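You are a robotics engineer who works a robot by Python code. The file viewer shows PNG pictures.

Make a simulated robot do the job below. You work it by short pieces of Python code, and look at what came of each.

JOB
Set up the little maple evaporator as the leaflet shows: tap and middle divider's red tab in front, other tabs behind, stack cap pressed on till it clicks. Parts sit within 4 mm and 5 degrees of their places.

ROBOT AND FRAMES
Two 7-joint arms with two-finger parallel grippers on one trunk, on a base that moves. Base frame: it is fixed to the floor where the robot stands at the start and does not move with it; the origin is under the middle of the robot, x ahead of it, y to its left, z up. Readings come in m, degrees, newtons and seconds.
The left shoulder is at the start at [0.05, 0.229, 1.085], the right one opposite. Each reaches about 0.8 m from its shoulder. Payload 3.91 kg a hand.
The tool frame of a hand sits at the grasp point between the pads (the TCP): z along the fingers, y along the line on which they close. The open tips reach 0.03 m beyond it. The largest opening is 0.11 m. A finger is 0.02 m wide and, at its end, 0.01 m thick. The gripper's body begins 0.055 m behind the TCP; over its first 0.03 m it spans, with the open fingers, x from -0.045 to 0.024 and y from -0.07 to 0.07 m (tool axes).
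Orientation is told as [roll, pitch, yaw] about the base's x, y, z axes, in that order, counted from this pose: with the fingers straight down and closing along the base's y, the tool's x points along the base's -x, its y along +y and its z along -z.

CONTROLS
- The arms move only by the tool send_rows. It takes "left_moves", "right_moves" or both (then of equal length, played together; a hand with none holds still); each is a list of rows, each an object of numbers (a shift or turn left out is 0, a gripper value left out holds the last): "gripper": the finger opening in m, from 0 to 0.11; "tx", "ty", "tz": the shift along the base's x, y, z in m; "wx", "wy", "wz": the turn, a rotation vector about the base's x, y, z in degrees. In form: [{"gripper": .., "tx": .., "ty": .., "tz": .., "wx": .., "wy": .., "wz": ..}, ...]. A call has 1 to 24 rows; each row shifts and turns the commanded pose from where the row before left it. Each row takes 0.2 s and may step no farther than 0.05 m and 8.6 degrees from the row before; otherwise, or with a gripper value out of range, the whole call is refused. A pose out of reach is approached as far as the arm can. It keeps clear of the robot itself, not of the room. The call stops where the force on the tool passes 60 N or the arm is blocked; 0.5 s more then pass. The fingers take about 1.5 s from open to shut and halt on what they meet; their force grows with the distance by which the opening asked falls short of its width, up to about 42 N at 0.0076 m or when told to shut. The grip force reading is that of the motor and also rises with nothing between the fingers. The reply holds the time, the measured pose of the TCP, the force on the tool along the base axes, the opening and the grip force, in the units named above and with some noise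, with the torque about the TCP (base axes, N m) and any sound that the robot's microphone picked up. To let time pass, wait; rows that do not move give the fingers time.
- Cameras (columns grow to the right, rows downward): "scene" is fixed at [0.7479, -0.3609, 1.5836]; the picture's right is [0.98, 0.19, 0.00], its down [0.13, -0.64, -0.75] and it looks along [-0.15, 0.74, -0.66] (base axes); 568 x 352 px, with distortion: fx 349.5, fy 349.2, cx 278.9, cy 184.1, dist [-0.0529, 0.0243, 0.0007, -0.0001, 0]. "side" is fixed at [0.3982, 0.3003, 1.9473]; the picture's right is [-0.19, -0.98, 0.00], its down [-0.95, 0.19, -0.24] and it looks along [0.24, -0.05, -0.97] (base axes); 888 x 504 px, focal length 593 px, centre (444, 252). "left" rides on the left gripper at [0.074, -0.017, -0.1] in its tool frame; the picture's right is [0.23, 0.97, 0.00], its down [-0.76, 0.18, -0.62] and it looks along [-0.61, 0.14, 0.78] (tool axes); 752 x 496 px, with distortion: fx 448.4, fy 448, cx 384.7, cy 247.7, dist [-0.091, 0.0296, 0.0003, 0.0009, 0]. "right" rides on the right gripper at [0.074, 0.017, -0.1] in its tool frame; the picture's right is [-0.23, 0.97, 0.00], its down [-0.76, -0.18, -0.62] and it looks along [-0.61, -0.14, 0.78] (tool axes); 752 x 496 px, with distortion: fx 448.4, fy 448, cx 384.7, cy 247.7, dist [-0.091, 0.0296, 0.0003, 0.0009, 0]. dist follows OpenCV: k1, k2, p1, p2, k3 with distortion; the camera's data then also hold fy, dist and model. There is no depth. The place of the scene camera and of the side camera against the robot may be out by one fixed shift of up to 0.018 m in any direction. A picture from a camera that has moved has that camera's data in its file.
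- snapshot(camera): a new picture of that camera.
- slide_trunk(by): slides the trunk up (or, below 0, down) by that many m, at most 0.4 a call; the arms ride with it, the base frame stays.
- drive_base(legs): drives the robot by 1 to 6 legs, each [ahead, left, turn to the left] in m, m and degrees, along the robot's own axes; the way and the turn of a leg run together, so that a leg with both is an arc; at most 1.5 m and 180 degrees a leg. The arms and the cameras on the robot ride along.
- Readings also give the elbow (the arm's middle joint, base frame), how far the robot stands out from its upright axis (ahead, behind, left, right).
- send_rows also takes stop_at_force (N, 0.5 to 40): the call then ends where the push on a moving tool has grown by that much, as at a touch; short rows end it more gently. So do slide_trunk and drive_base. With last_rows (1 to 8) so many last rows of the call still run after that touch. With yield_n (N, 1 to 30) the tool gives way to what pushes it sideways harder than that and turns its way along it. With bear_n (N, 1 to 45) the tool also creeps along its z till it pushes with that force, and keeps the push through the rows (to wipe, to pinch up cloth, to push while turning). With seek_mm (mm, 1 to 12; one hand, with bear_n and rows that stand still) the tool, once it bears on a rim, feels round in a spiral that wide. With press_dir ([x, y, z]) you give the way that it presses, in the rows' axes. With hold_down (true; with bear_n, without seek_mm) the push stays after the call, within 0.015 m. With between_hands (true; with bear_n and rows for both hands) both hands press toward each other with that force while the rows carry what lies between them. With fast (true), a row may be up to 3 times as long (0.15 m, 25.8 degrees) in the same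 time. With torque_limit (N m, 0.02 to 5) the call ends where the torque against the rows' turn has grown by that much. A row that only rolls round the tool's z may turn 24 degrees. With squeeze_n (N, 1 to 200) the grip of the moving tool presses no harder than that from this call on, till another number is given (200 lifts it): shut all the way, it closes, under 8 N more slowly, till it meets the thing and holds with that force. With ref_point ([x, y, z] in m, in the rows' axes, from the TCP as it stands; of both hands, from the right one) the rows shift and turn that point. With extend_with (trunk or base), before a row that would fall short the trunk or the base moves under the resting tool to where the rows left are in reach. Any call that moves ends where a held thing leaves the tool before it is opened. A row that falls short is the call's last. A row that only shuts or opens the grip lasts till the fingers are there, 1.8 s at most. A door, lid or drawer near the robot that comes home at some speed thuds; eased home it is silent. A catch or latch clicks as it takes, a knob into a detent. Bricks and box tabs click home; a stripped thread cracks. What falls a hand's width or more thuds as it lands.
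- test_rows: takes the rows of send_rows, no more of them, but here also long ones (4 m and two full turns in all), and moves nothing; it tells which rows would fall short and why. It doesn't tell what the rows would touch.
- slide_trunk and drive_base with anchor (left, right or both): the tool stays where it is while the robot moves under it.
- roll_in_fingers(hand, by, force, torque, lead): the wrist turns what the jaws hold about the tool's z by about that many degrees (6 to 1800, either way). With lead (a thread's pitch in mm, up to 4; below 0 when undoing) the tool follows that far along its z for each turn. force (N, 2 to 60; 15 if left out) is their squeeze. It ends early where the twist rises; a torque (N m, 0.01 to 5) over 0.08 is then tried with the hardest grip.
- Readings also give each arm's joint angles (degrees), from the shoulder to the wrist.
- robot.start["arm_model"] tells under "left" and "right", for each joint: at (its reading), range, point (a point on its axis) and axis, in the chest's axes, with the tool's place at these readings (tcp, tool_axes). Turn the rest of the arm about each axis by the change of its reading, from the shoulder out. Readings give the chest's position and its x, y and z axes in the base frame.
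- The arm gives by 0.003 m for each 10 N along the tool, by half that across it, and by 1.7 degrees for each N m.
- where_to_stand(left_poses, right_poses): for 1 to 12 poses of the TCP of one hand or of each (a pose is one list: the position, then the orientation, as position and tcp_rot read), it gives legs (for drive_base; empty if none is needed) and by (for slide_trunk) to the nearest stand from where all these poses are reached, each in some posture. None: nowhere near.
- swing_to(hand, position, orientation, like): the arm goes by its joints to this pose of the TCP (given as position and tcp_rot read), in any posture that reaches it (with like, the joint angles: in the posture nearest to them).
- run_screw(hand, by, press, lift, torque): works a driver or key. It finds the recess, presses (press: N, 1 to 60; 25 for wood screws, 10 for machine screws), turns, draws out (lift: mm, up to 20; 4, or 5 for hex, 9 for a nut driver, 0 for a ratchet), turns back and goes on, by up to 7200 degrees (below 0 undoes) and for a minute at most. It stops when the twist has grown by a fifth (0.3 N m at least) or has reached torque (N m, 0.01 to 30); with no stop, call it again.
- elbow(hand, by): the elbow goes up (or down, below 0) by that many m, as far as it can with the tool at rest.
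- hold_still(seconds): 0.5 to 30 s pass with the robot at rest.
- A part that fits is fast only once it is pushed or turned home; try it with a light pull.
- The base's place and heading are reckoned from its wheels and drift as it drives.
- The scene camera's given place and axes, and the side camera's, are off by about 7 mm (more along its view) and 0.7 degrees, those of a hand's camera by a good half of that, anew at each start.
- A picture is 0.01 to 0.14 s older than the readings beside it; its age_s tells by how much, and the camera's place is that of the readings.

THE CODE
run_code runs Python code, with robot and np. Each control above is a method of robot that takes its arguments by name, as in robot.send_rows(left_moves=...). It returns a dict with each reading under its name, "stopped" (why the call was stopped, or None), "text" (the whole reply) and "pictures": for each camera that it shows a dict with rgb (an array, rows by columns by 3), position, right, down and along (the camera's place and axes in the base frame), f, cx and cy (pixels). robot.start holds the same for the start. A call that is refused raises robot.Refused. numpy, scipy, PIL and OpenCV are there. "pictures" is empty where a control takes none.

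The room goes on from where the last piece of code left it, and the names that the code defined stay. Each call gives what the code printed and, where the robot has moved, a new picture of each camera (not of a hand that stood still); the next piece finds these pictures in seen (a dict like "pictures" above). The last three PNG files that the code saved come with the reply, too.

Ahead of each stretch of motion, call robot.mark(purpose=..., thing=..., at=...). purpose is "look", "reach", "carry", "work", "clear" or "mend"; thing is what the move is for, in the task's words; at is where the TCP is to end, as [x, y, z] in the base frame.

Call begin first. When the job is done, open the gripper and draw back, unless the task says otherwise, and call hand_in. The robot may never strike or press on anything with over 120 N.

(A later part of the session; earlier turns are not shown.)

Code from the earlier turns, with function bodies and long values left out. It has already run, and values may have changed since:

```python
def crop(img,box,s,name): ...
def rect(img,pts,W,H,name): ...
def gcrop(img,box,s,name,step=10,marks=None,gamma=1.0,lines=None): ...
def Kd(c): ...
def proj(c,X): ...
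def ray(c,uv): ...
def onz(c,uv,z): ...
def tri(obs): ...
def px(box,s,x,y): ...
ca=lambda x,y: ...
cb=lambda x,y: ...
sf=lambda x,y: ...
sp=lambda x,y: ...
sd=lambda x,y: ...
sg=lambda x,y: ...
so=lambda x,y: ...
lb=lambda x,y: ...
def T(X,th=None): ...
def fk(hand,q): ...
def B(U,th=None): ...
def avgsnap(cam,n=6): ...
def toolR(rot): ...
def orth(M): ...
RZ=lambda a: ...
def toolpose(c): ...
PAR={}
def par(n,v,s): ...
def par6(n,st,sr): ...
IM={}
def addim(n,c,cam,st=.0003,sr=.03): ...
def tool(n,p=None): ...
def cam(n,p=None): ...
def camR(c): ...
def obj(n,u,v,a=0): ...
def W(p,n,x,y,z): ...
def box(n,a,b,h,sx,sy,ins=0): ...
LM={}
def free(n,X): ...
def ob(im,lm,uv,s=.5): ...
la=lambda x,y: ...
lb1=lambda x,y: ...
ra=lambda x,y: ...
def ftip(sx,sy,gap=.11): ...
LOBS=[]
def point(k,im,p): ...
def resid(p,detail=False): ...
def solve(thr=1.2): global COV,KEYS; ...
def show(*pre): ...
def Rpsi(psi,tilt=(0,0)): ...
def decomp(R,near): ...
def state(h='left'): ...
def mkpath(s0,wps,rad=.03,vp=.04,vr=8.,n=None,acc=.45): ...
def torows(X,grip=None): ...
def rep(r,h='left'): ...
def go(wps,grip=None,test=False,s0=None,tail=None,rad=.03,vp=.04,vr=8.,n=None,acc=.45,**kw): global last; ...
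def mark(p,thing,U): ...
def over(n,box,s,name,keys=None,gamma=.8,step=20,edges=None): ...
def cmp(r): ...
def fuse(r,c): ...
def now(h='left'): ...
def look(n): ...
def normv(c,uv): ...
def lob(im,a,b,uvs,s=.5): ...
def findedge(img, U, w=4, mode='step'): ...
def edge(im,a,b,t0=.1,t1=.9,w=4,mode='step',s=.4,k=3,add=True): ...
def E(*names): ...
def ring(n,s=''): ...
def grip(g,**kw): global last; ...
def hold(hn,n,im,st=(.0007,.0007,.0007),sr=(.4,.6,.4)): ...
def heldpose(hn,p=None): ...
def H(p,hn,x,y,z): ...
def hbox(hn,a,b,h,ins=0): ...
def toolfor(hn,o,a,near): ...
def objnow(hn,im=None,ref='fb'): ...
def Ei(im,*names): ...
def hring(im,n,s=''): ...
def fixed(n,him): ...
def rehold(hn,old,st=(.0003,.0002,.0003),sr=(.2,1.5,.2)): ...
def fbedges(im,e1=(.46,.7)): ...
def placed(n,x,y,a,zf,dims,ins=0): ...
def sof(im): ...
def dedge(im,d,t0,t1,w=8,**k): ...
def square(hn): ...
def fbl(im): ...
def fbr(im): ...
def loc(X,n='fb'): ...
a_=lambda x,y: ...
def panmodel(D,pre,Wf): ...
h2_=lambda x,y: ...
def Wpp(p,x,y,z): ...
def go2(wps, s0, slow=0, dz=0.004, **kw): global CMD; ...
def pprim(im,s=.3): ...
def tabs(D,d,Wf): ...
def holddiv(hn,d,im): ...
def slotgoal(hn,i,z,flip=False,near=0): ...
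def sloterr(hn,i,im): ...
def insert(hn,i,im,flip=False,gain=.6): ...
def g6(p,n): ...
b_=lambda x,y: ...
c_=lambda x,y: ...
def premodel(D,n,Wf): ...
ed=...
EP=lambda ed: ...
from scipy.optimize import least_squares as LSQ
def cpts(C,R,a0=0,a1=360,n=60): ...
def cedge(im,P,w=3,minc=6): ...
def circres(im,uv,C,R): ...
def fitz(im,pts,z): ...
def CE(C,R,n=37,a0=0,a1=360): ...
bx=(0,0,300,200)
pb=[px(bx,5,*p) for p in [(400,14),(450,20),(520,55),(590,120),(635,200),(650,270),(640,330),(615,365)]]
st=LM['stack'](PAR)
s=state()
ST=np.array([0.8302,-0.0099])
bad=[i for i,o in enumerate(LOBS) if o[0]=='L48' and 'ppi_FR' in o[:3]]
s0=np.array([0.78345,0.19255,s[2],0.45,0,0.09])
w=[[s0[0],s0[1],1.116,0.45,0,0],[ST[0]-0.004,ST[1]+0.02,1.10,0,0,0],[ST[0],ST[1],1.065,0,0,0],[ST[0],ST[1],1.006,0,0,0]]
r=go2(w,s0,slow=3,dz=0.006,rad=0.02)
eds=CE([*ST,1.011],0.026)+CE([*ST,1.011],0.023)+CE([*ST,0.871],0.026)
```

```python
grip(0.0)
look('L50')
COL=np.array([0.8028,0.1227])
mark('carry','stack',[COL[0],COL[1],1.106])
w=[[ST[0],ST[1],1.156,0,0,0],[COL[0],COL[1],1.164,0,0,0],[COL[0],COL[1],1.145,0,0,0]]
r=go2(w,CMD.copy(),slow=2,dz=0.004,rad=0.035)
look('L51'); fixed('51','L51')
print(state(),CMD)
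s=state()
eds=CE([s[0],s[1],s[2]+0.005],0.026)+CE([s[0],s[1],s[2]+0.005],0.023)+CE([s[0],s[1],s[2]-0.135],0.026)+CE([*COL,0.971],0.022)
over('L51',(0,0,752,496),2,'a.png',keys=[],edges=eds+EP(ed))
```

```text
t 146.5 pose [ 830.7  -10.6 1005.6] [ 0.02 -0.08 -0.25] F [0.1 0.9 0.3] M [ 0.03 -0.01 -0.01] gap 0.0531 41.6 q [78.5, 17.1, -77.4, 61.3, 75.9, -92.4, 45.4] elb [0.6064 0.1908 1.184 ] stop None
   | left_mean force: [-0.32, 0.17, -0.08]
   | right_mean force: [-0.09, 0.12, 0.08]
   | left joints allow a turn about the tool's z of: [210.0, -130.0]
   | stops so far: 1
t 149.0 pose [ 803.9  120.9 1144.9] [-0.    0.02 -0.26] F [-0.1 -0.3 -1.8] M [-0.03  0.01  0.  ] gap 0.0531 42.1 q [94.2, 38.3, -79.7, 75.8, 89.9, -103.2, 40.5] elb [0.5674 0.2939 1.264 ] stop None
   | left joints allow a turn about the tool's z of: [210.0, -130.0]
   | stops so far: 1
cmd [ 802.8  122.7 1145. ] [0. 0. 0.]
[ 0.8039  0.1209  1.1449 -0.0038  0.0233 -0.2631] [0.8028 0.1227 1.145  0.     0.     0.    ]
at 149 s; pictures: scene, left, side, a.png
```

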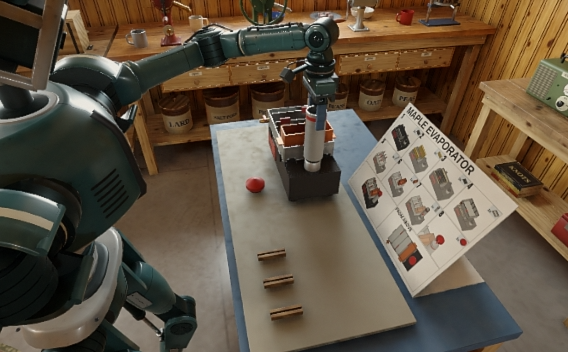

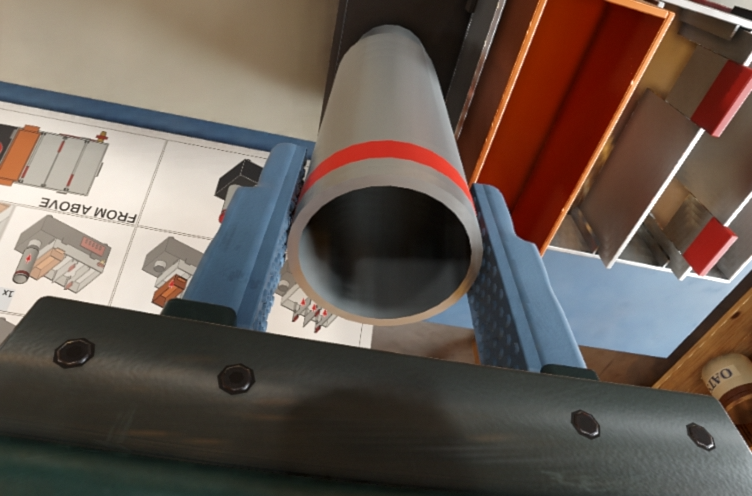

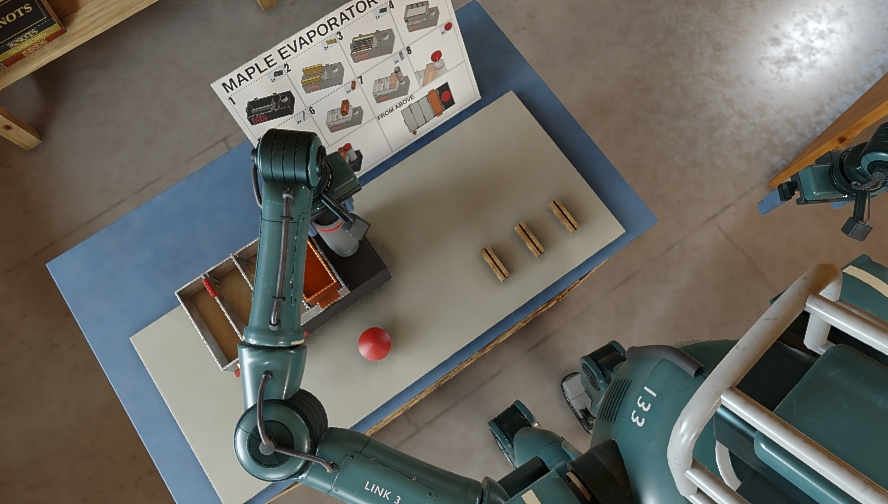

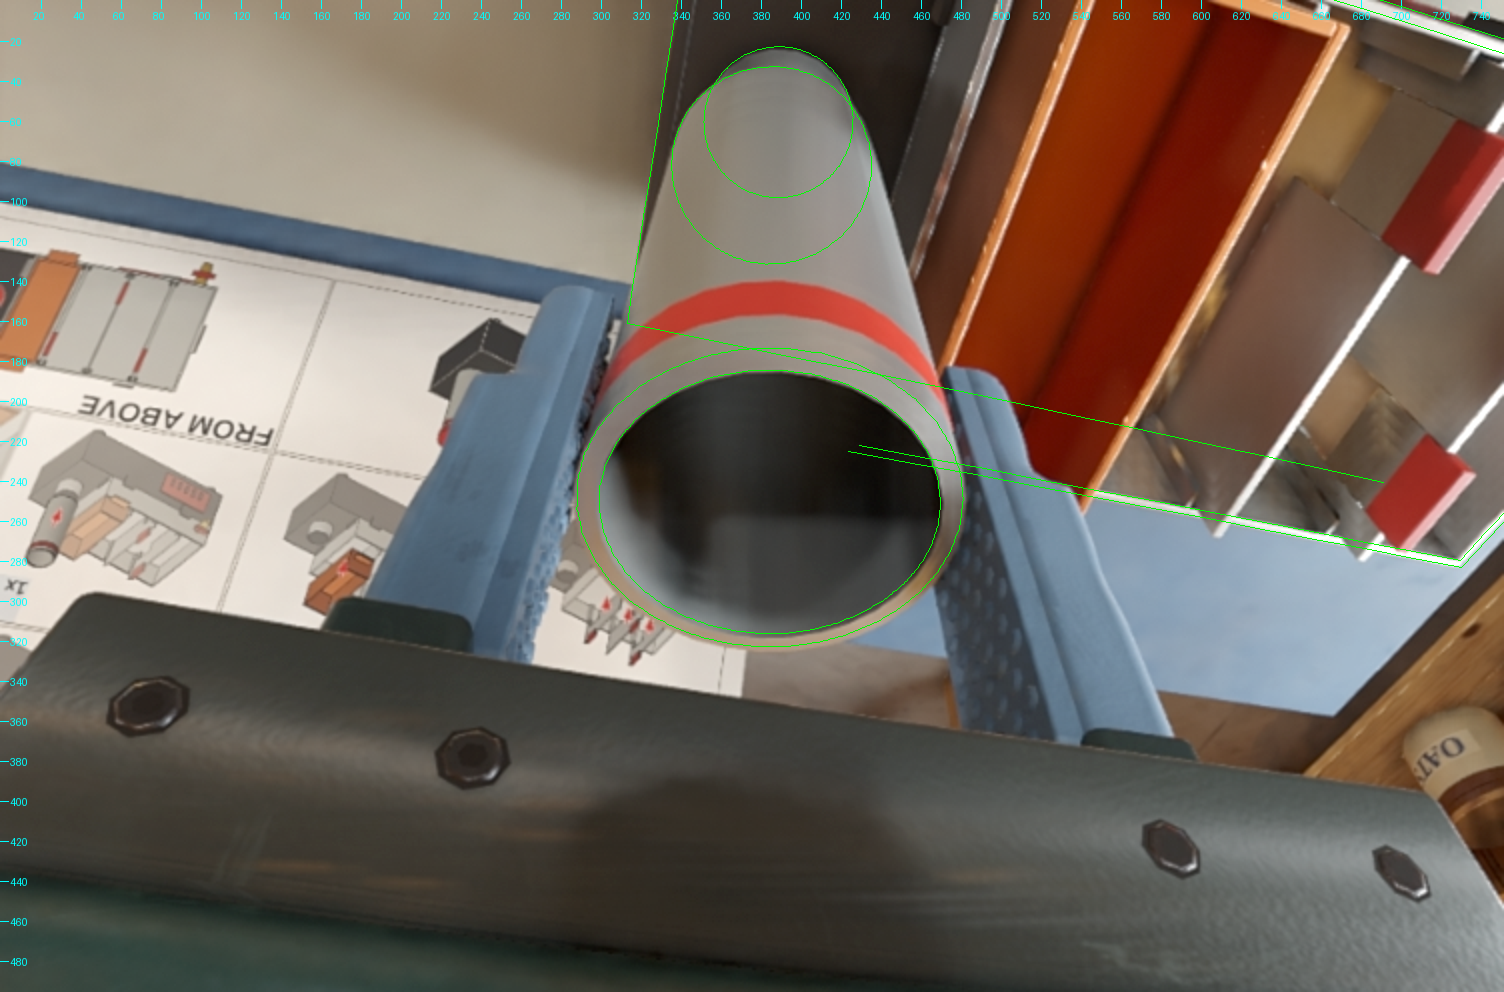

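```python
edge('L51','fb_BR','fb_FR',0.3,0.75,w=3)
edge('L51','ppo_BR','ppo_BL',0.55,0.7,w=3)
edge('L51','ppi_BR','ppi_BL',0.55,0.7,w=3)
ob('L51','ppo_FR',h2_(1464,568),0.8)
solve()
print([round(PAR['imL51_%s%d'%(a,i)]*1000,2) for a in 'tr' for i in range(3)])
s=sof('L51'); print(s)
e=cedge('L51',cpts([s[0],s[1],s[2]+0.005],0.023),w=4); 
for z in (0.005,0.006): print('top in',fitz('L51',e,s[2]+z))
over('L51',(320,10,450,100),11,'a.png',keys=[],gamma=0.6)
over('C51',(290,130,340,185),20,'b.png',keys=[])
over('L50',(320,10,450,100),11,'c.png',keys=[],gamma=0.6)
```

```text
L51 fb_BR fb_FR off 0.5 slope 0.3 inl 24/24
L51 ppo_BR ppo_BL off -1.5 slope 0.0 inl 8/8
L51 ppi_BR ppi_BL off -2.2 slope -0.3 inl 18/18
rms 0.6089349466445013
   S0 d1_B [-0.5 -1.3]
   L1 pre_BR [-1.7  0.9]
   L1 cap [ 1.6 -0.9]
   L28 h4s1_BR [-1.2  0. ]
   L33 d2_tn [-1.4  0.4]
   L51 ppo_FR [-1.5  0.4]
[np.float64(-0.62), np.float64(-0.25), np.float64(-0.4), np.float64(-0.32), np.float64(0.29), np.float64(-0.21)]
[ 0.8033  0.1207  1.1445 -0.0157  0.0051 -0.2465]
top in [0.8038 0.1208 0.0233]
top in [0.803  0.1206 0.023 ]
at 149 s; pictures: a.png, b.png, c.png
```

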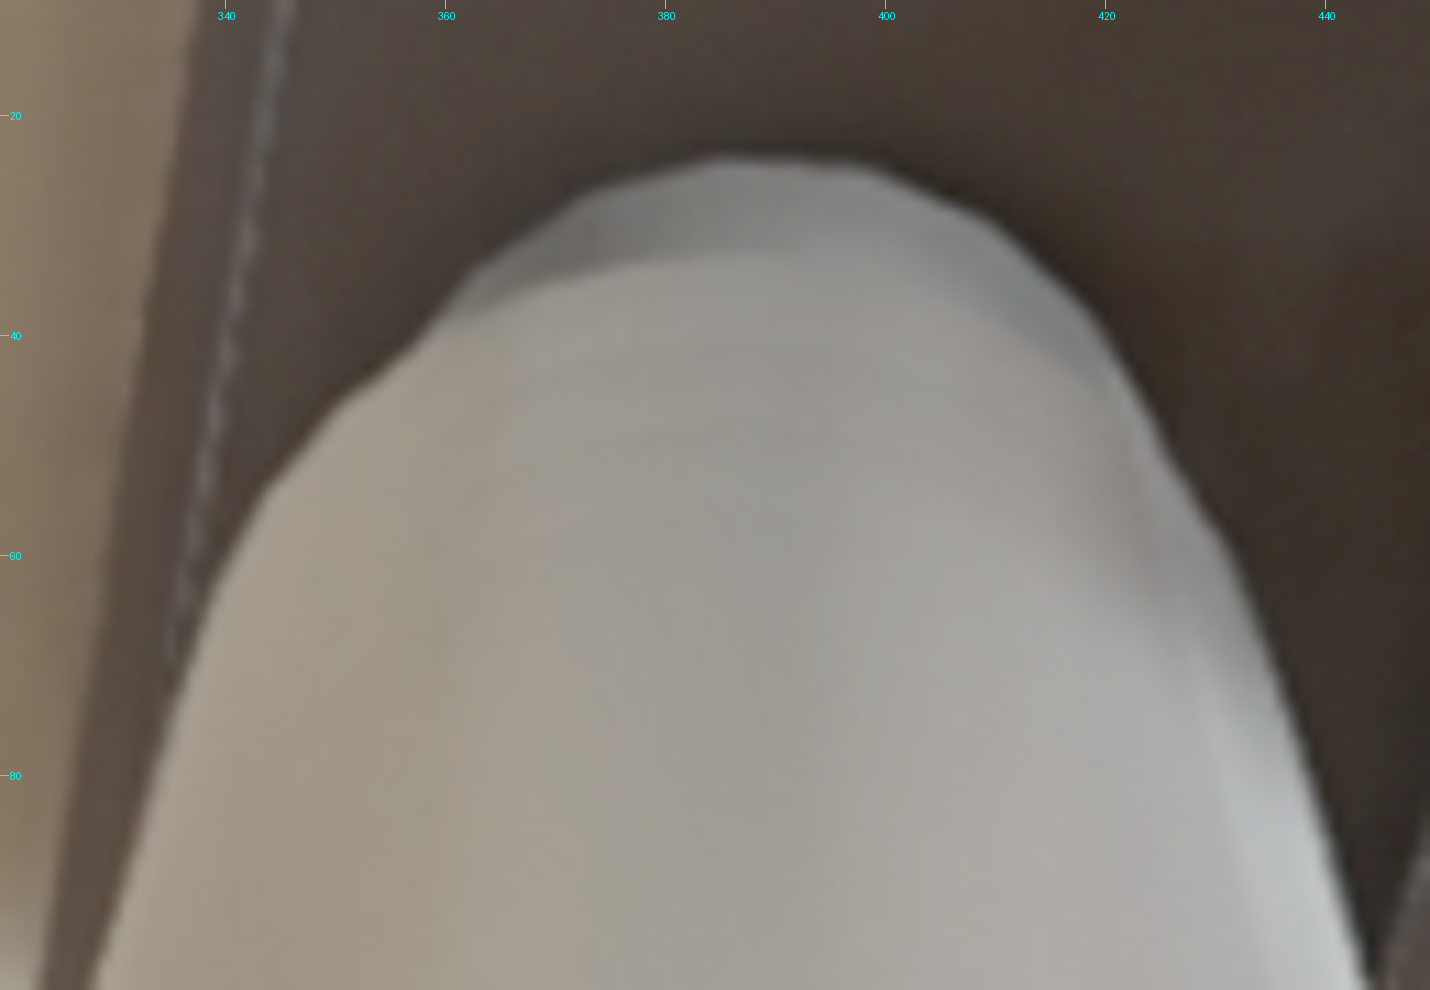

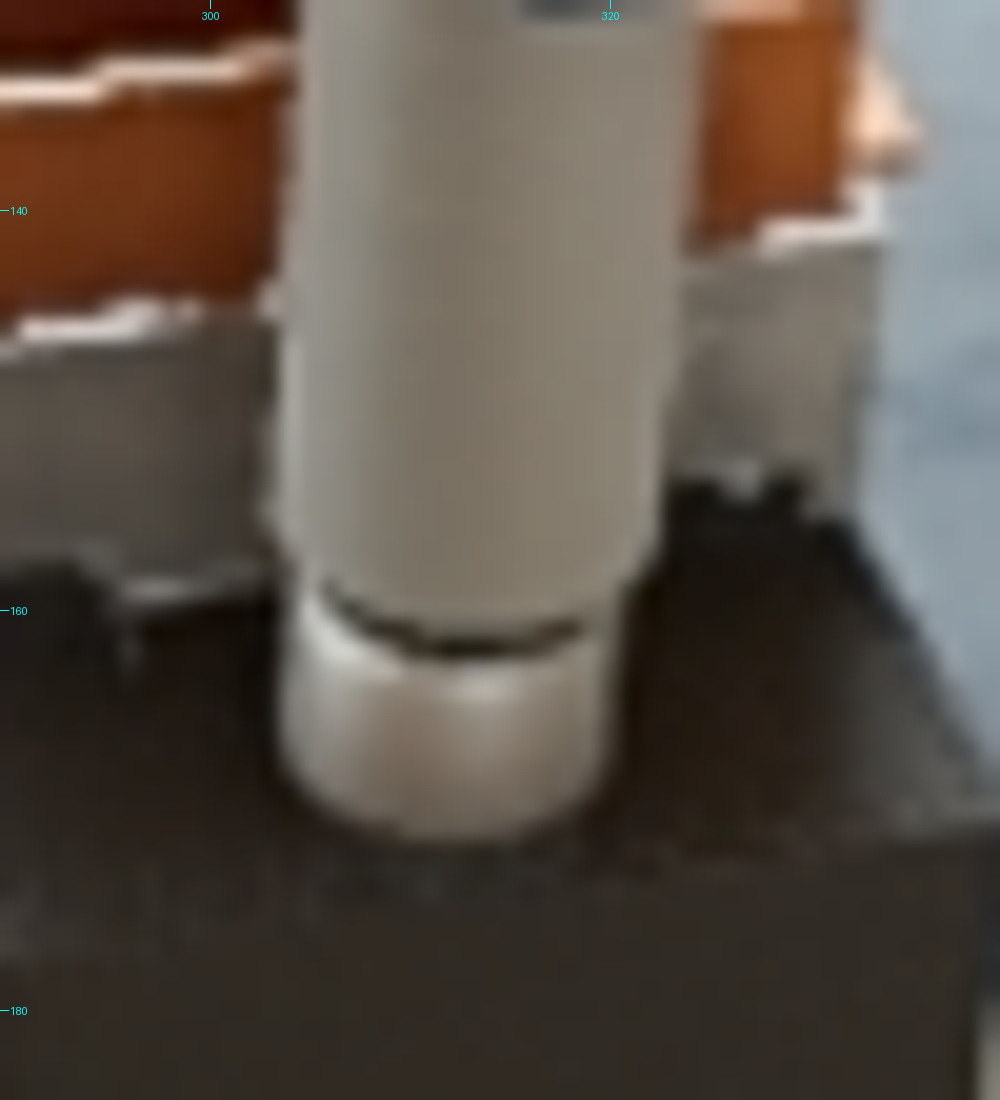

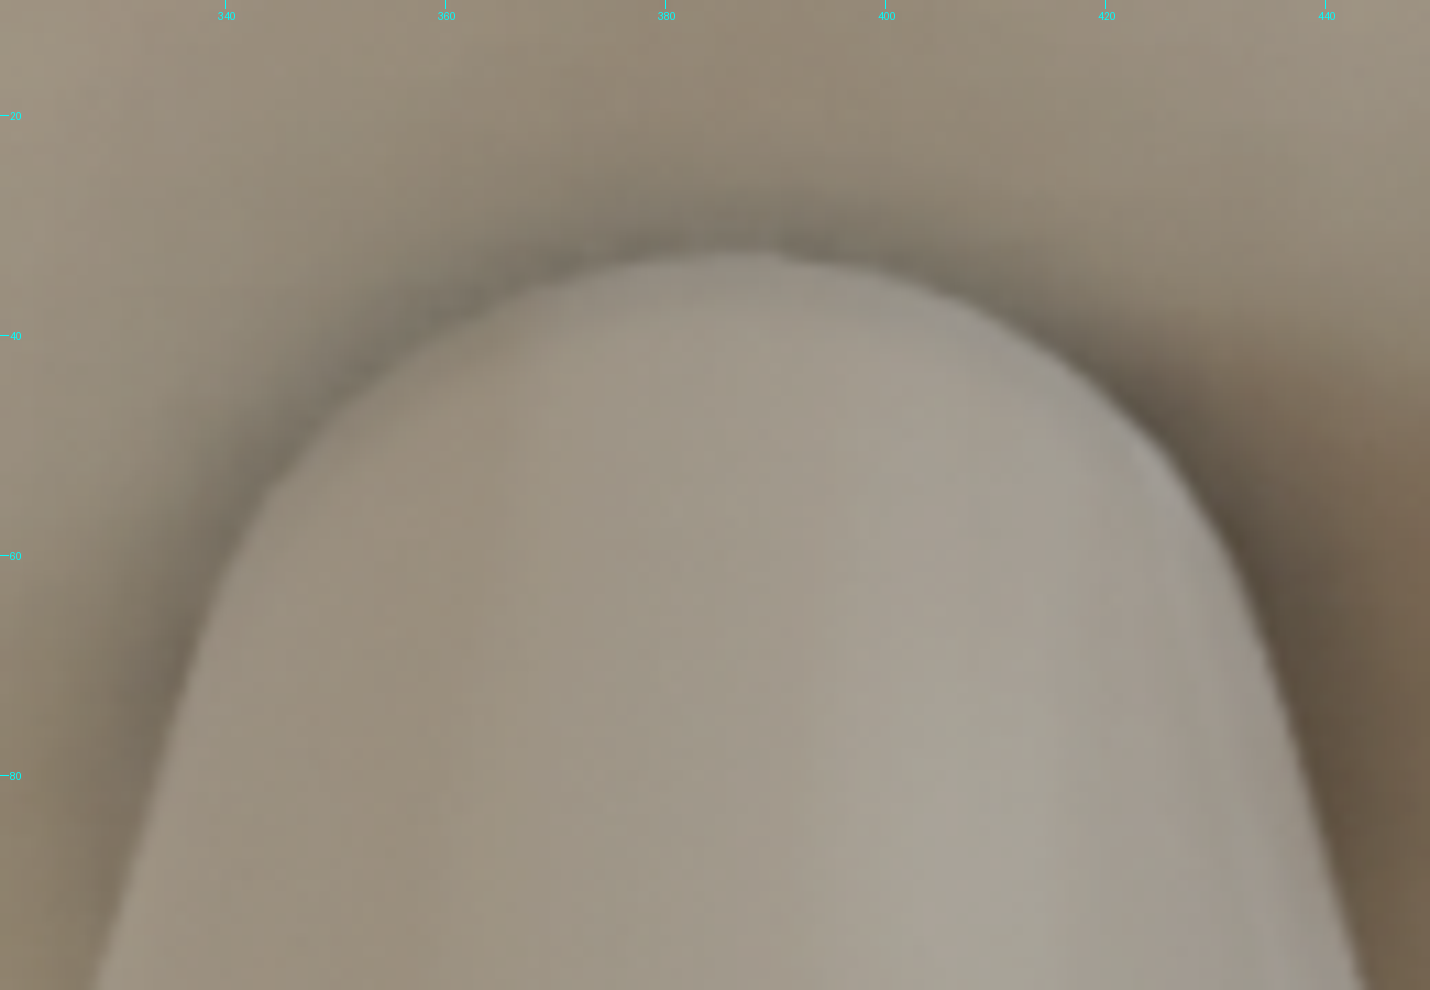

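```python
bx=(320,10,450,100)
def fitzr(im,pts,z,R):
    X=np.array([onz(cam(im),p,z) for p in pts])
    f=LSQ(lambda q:np.hypot(X[:,0]-q[0],X[:,1]-q[1])-R,[X[:,0].mean()+0.7*R,X[:,1].mean()]); return f.x,np.round(f.fun*1000,1)
pc=[px(bx,11,*p) for p in [(475,270),(585,195),(720,157),(865,165),(990,215),(1090,310)]]
ps=[px(bx,11,*p) for p in [(220,585),(270,490),(340,410),(415,350),(520,293),(630,263),(750,253),(880,273),(1000,320),(1080,372),(1165,450),(1228,550)]]
print('collar',fitzr('L51',pc,0.971,0.0221),fitz('L51',pc,0.971))
print('stack',fitzr('L51',ps,s[2]-0.1345,0.026),fitz('L51',ps,s[2]-0.1345))
```

```text
collar (array([0.8023, 0.1226]), array([ 0.1, -0. , -0.1, -0.1,  0.1,  0. ])) [0.8028 0.1227 0.0226]
stack (array([0.8028, 0.1209]), array([ 0.1,  0.2,  0.1, -0. , -0. , -0.1, -0.1, -0.1, -0. ,  0. ,  0.2,  0.1])) [0.8033 0.1211 0.0264]
at 149 s; pictures: none, as the robot has not moved
```

```python
s0=CMD.copy()
w1=s0.copy(); w1[1]+=0.0008; w1[2]=1.139
w2=w1.copy(); w2[1]-=0.0003; w2[2]=1.103
r=go([w1,w2],s0=s0,rad=0.001,vp=0.005,stop_at_force=6)
look('L52'); fixed('52','L52')
print(state())
over('C52',(280,80,350,185),12,'b.png',keys=[])
```

```text
t 151.5 pose [ 803.3  123.7 1105.1] [ 0.03 -0.16 -0.3 ] F [ 0.7 -0.5  3.5] M [-0.02  0.04  0.02] gap 0.0531 41.2 q [89.8, 39.7, -80.2, 77.8, 87.8, -99.2, 40.6] elb [0.5651 0.3007 1.2466] stop None
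   | left joints allow a turn about the tool's z of: [210.0, -130.0]
   | stops so far: 1
[ 0.8033  0.1237  1.1051  0.0297 -0.1568 -0.2955]
at 152 s; pictures: scene, left, side, b.png
```

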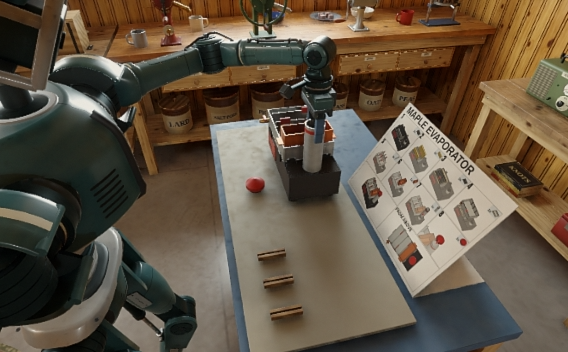

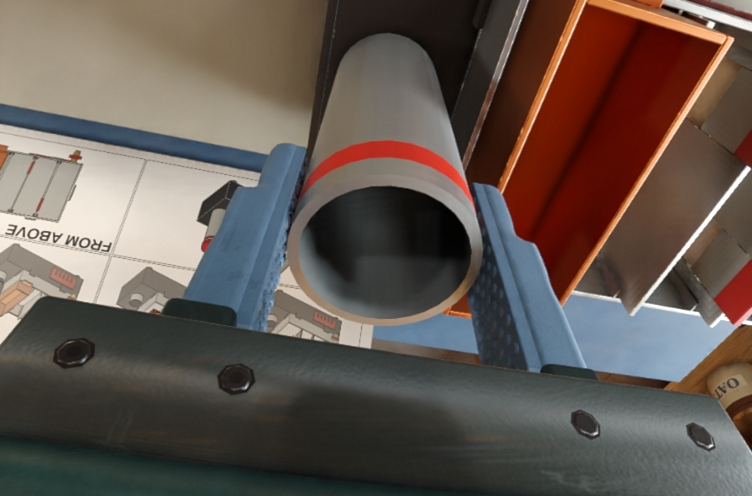

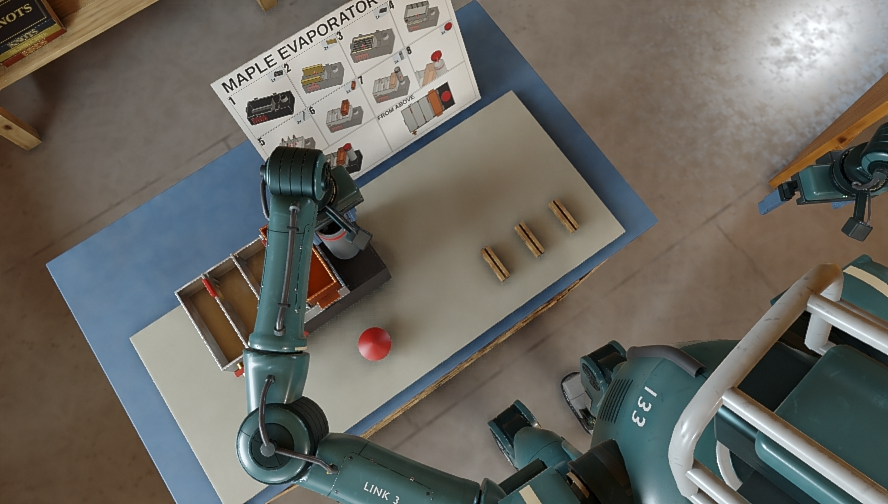

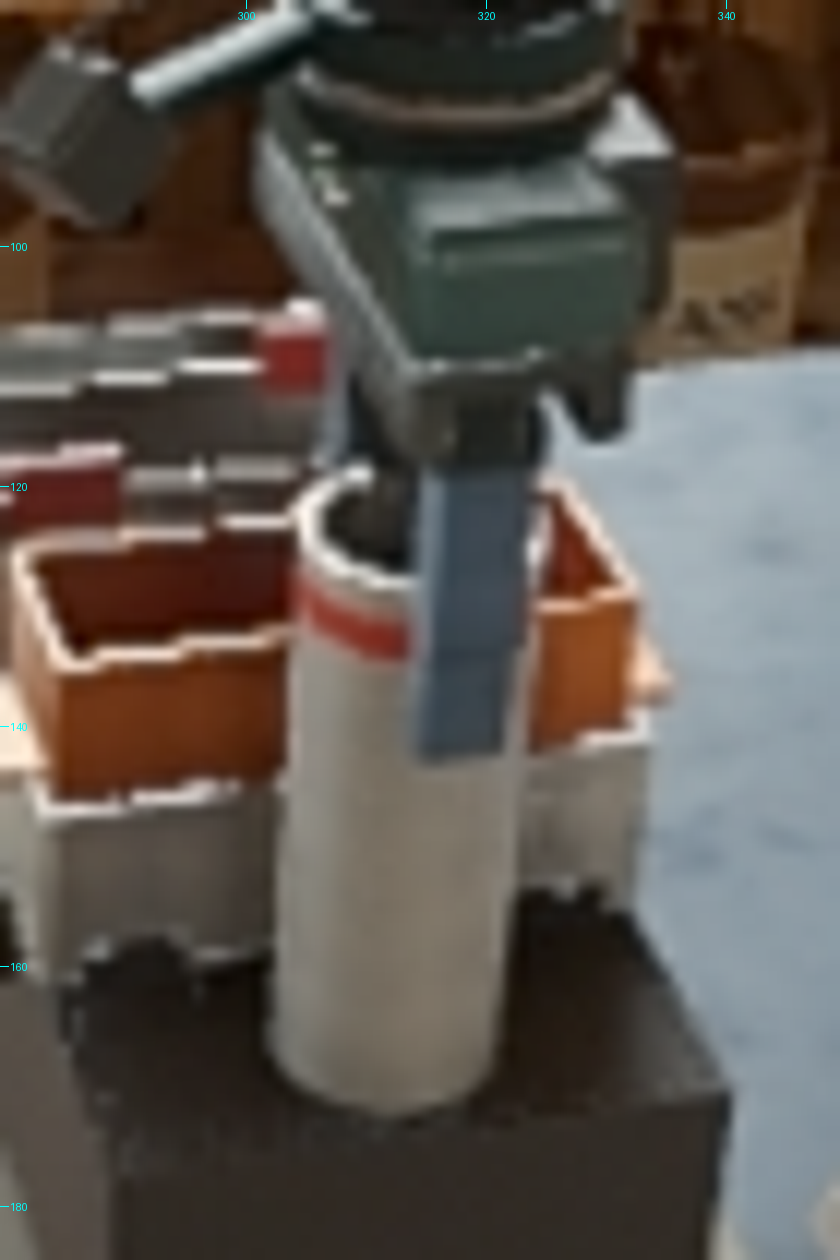

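```python
CMDs=w2.copy()
cp=LM['cap'](PAR); print(cp)
from PIL import Image
views=[]
for im in IM:
    c=cam(im); d=cp-c['position']
    if d@c['along']<=0: continue
    u=np.array(proj(c,np.array([cp-[0,0,0.015]])))[0]
    Hh,Ww=c['rgb'].shape[:2]
    if im[0]=='L' and 0<u[0]<Ww and 0<u[1]<380 and np.degrees(np.arccos(d@c['along']/np.linalg.norm(d)))<50:
        views.append(im); print(im,np.round(u),round(np.linalg.norm(d),3),'elev',round(np.degrees(np.arcsin(-d[2]/np.linalg.norm(d)))))
tiles=[]
for im in views[:11]+['C52']:
    c=cam(im); d=np.linalg.norm(cp-c['position']); u=np.array(proj(c,np.array([cp-[0,0,0.015]])))[0]; R=int(c['f']*0.055/d)
    tiles.append(np.array(Image.fromarray(c['rgb']).crop((int(u[0]-R),int(u[1]-R),int(u[0]+R),int(u[1]+R))).resize((370,370),Image.BICUBIC)))
while len(tiles)%4: tiles.append(tiles[0]*0)
Image.fromarray(np.vstack([np.hstack(tiles[i:i+4]) for i in range(0,len(tiles),4)])).save('a.png')
```

```text
[0.6454 0.1787 0.9096]
L1 [487.  55.] 0.458 elev 71
L5 [ 53. 155.] 0.386 elev 44
L6 [ 40. 172.] 0.371 elev 42
L7 [ 21. 179.] 0.358 elev 40
L21 [108. 223.] 0.327 elev 42
L22 [ 87. 239.] 0.314 elev 39
L23 [ 48. 297.] 0.286 elev 31
L24 [ 47. 297.] 0.286 elev 31
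at 152 s; pictures: a.png
```

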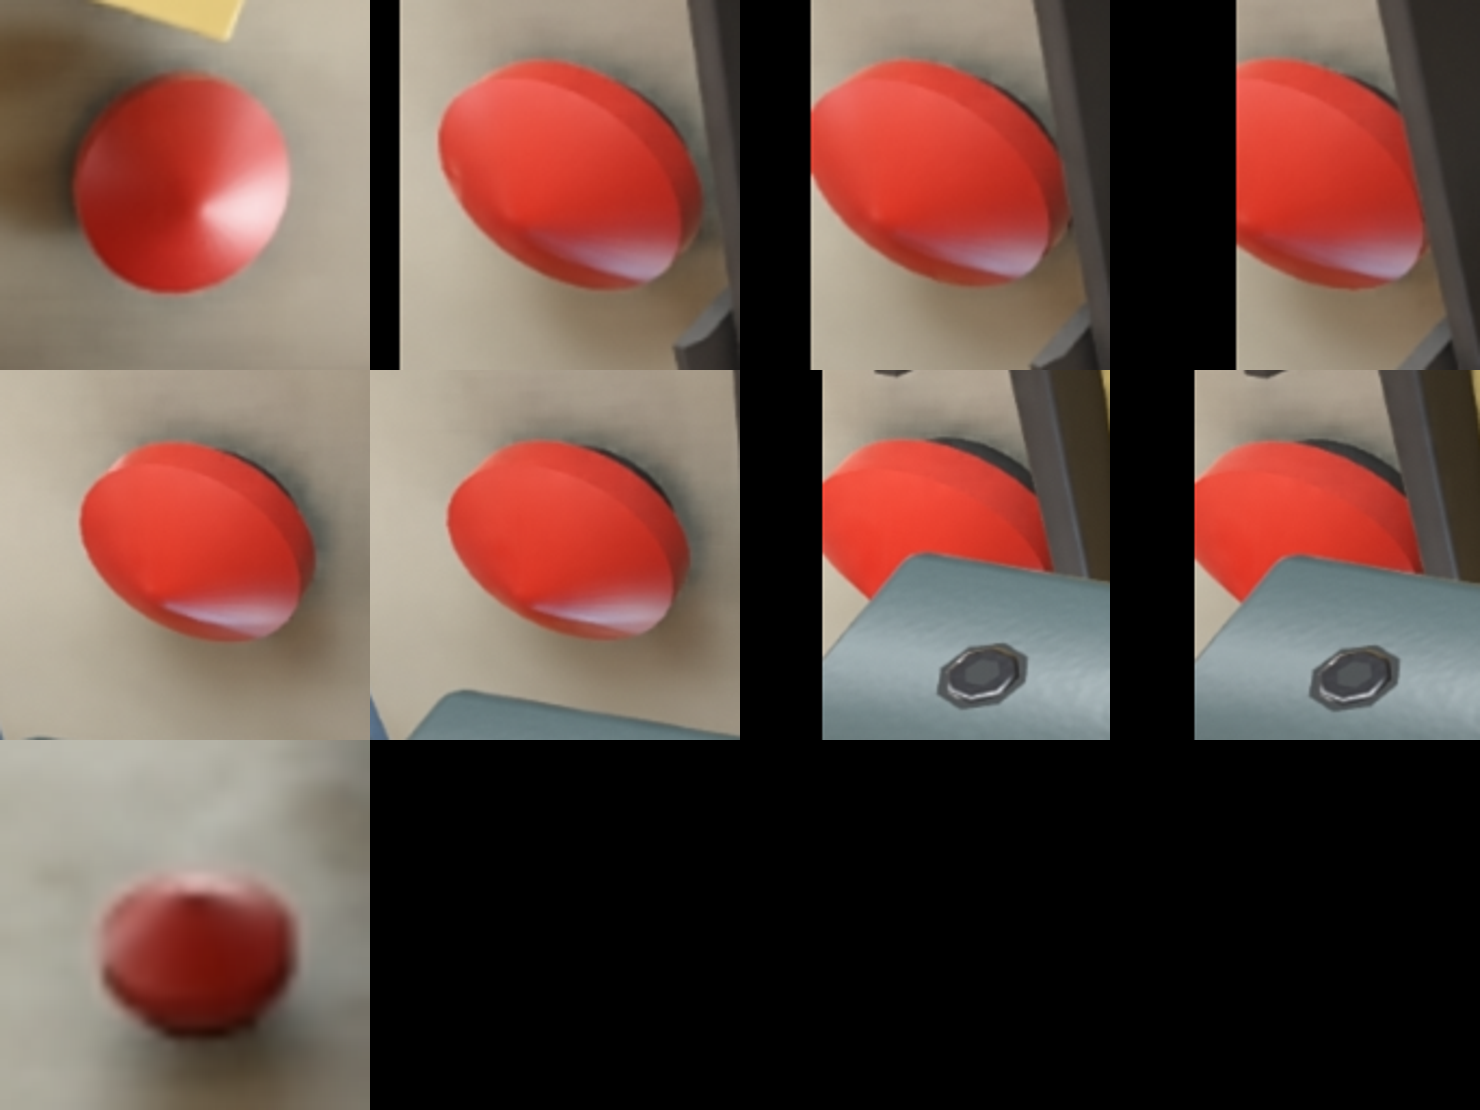

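```python
import cv2
from scipy.spatial import ConvexHull
def redsil(im,C,Rm=0.05):
    c=cam(im); d=np.linalg.norm(C-c['position']); u=np.array(proj(c,np.array([C])))[0]; R=int(c['f']*Rm*1.25/d)
    x0,y0=max(0,int(u[0]-R)),max(0,int(u[1]-R)); a=c['rgb'][y0:int(u[1]+R),x0:int(u[0]+R)].astype(np.float32)
    k=6; red=(a[...,0]-a[...,1])/(a[...,0]+a[...,1]+20)
    red=cv2.resize(red,None,fx=k,fy=k,interpolation=cv2.INTER_CUBIC)
    cs,_=cv2.findContours((red>0.2).astype(np.uint8),cv2.RETR_EXTERNAL,cv2.CHAIN_APPROX_NONE)
    cc=max(cs,key=cv2.contourArea)[:,0,:].astype(float)
    cc=(cc+0.5)/k-0.5+[x0,y0]
    return cc[np.linspace(0,len(cc)-1,80).astype(int)]
SIL={im:redsil(im,cp-[0,0,0.015]) for im in ['L1','L5','L21','L22','S52','C52']}
def silres(im,pts,P):
    U=np.array(proj(cam(im),P)); h=ConvexHull(U); return (pts@h.equations[:,:2].T+h.equations[:,2]).max(1)
def capP(q): return np.vstack([cpts([q[0],q[1],q[2]],q[4],n=49)[:-1],cpts([q[0],q[1],q[3]],q[4],n=49)[:-1]])
f=LSQ(lambda q:np.concatenate([silres(im,SIL[im],capP(q)) for im in SIL]),[cp[0],cp[1],0.883,0.893,0.03],loss='cauchy',f_scale=0.5,x_scale=0.001,diff_step=1e-5)
print(f.x,np.abs(f.fun).reshape(6,-1).mean(1)); qc=f.x
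eds=CE([qc[0],qc[1],qc[2]],qc[4])+CE([qc[0],qc[1],qc[3]],qc[4])+CE([qc[0],qc[1],0.871],0.022)
over('L22',(20,170,160,290),9,'a.png',keys=['cap'],edges=eds)
over('L23',(0,220,140,320),9,'b.png',keys=['cap'],edges=eds)
over('L23',(0,220,140,320),9,'c.png',keys=[])
```

```text
[0.6459 0.178  0.8819 0.8944 0.0285] [2.8381 1.2229 2.3583 2.24   1.2704 0.9059]
at 152 s; pictures: a.png, b.png, c.png
```

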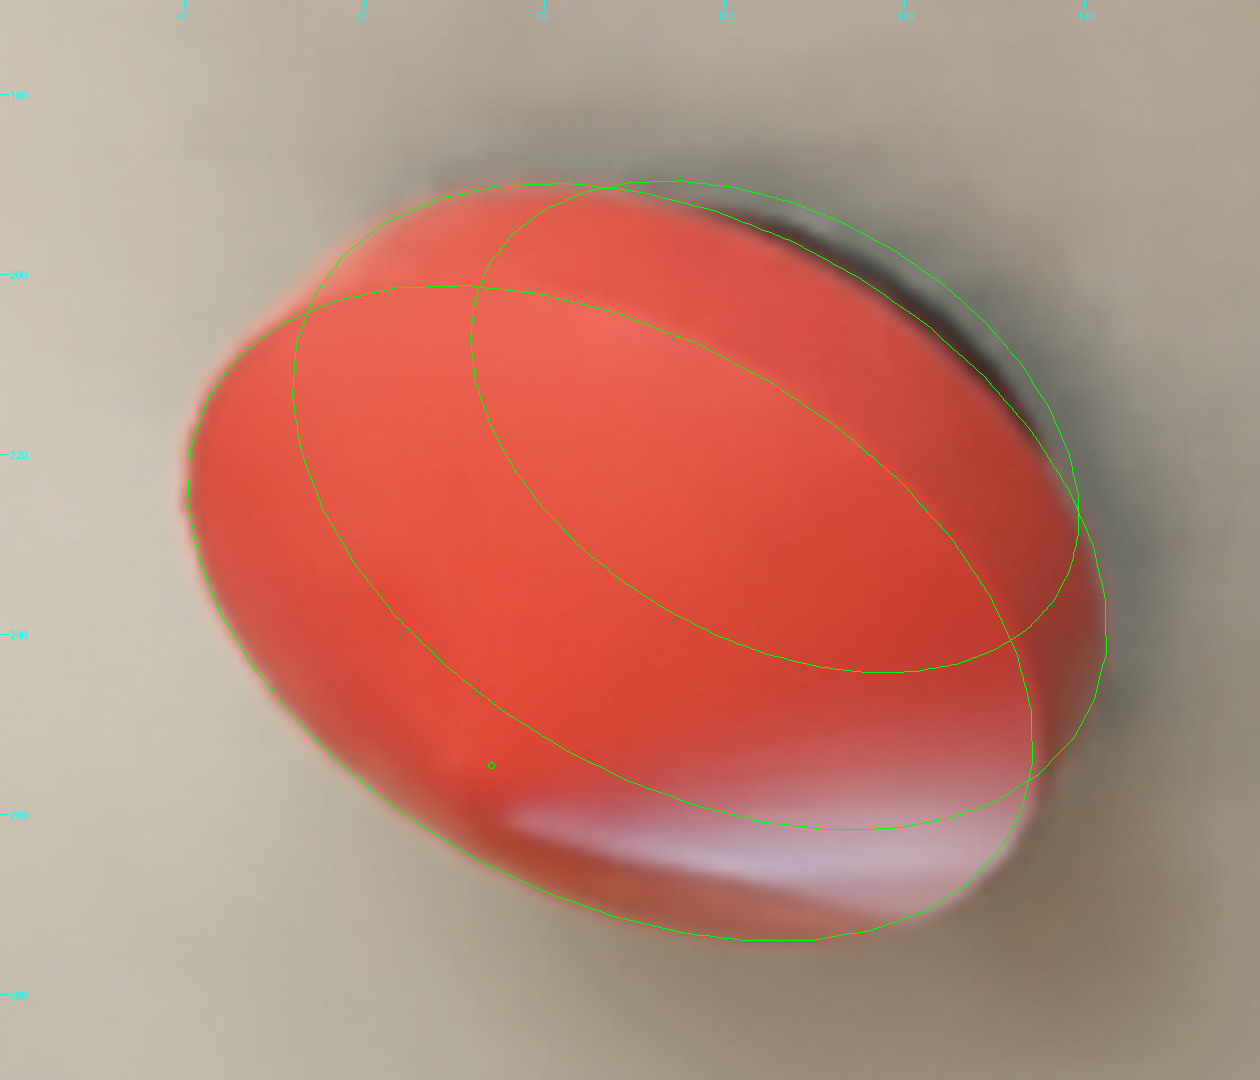

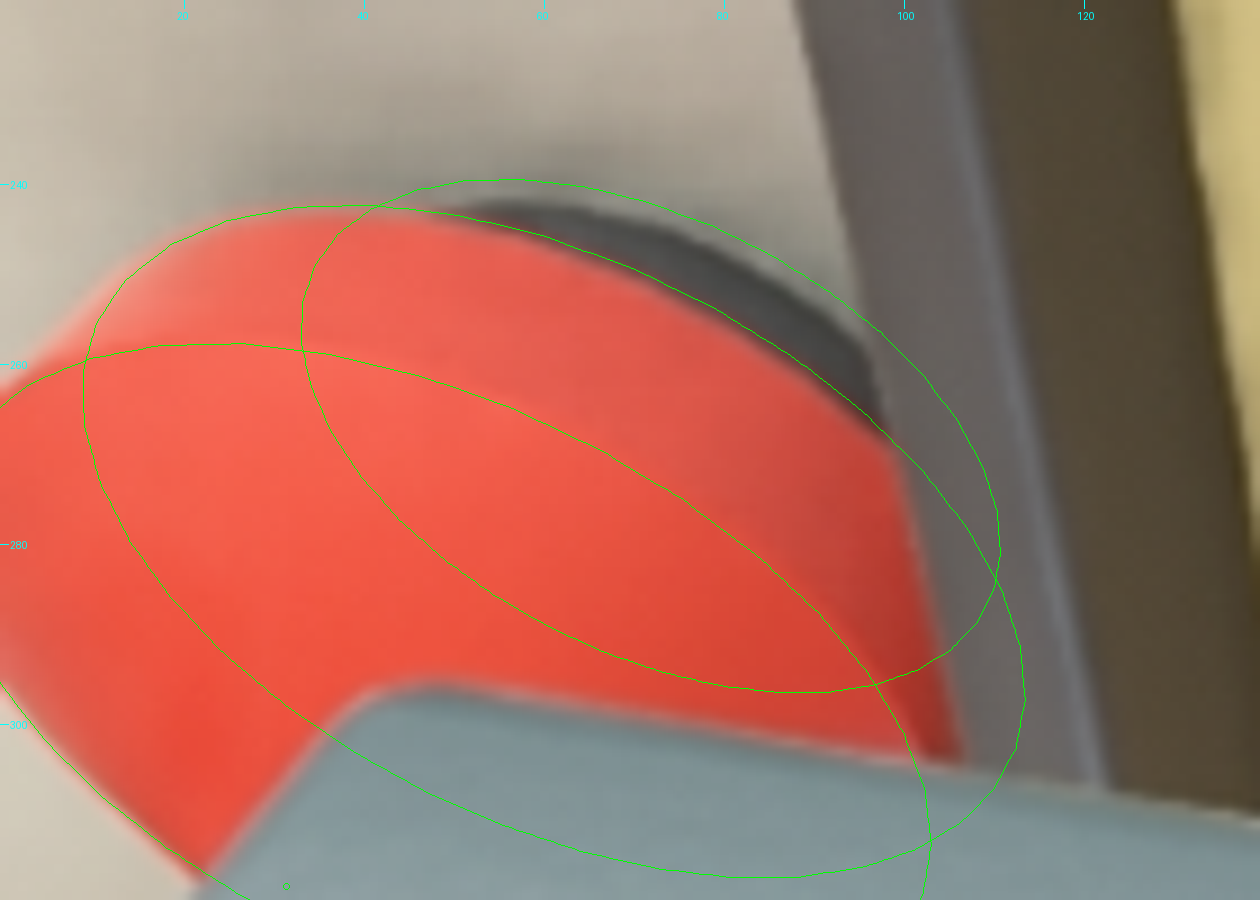

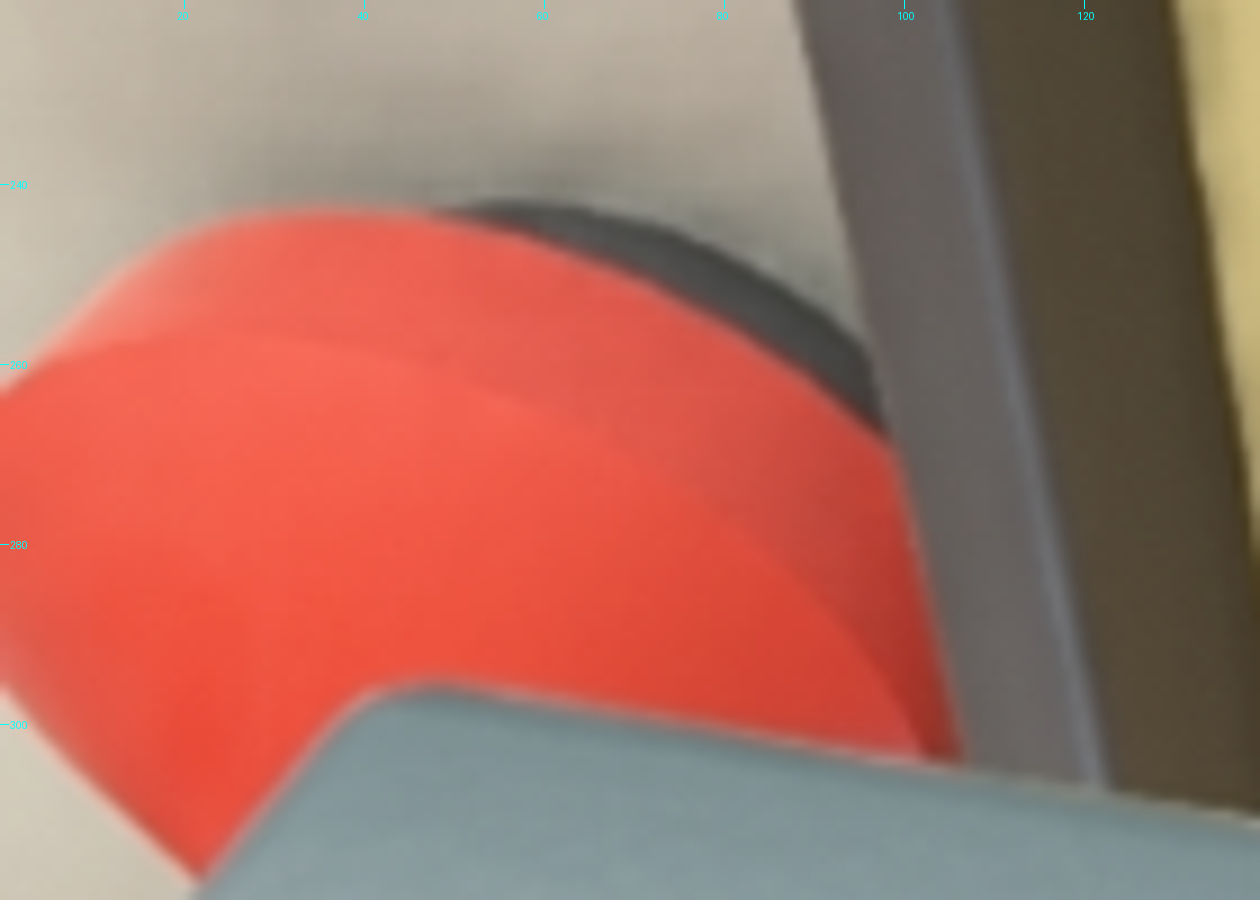

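```python
c=cam('C52'); s=state()
def onv(c,uv,v):
    p,d=ray(c,uv); return p+d*(v-p[1])/d[1]
for uv in [(335.3,93),(331.5,88),(331.5,97),(335,48),(332,84)]:
    print(uv,[np.round(onv(c,uv,s[1]+dv)-s[:3],3) for dv in (-0.03,0,0.03)])
c=cam('S49'); 
print('lug',onz(cam('S48'),(321.5,308),1.024),onz(cam('S48'),(339.5,296),1.024))
CP=np.array([0.6455,0.1782])
s0=CMDs.copy()
w=[[s0[0],s0[1],1.165,0,0,0],[CP[0]+0.01,CP[1],1.15,0,0,0],[CP[0],CP[1],1.06,0,0,0],[CP[0],CP[1],0.909,0,0,0]]
go2(w,s0,slow=3,dz=0.006,rad=0.025,test=True)
over('C52',(260,20,360,150),10,'a.png',keys=[])
```

```text
(335.3, 93) [array([ 0.035, -0.03 ,  0.102]), array([0.047, 0.   , 0.086]), array([0.059, 0.03 , 0.071])]
(331.5, 88) [array([ 0.024, -0.03 ,  0.116]), array([0.036, 0.   , 0.101]), array([0.048, 0.03 , 0.086])]
(331.5, 97) [array([ 0.026, -0.03 ,  0.093]), array([0.038, 0.   , 0.077]), array([0.05 , 0.03 , 0.061])]
(335, 48) [array([ 0.023, -0.03 ,  0.209]), array([0.034, 0.   , 0.198]), array([0.046, 0.03 , 0.187])]
(332, 84) [array([ 0.024, -0.03 ,  0.126]), array([0.036, 0.   , 0.111]), array([0.048, 0.03 , 0.096])]
lug [0.7193 0.2094 1.024 ] [0.7193 0.1761 1.024 ]
16 rows; every row is in reach
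at 152 s; pictures: scene, side, a.png
```

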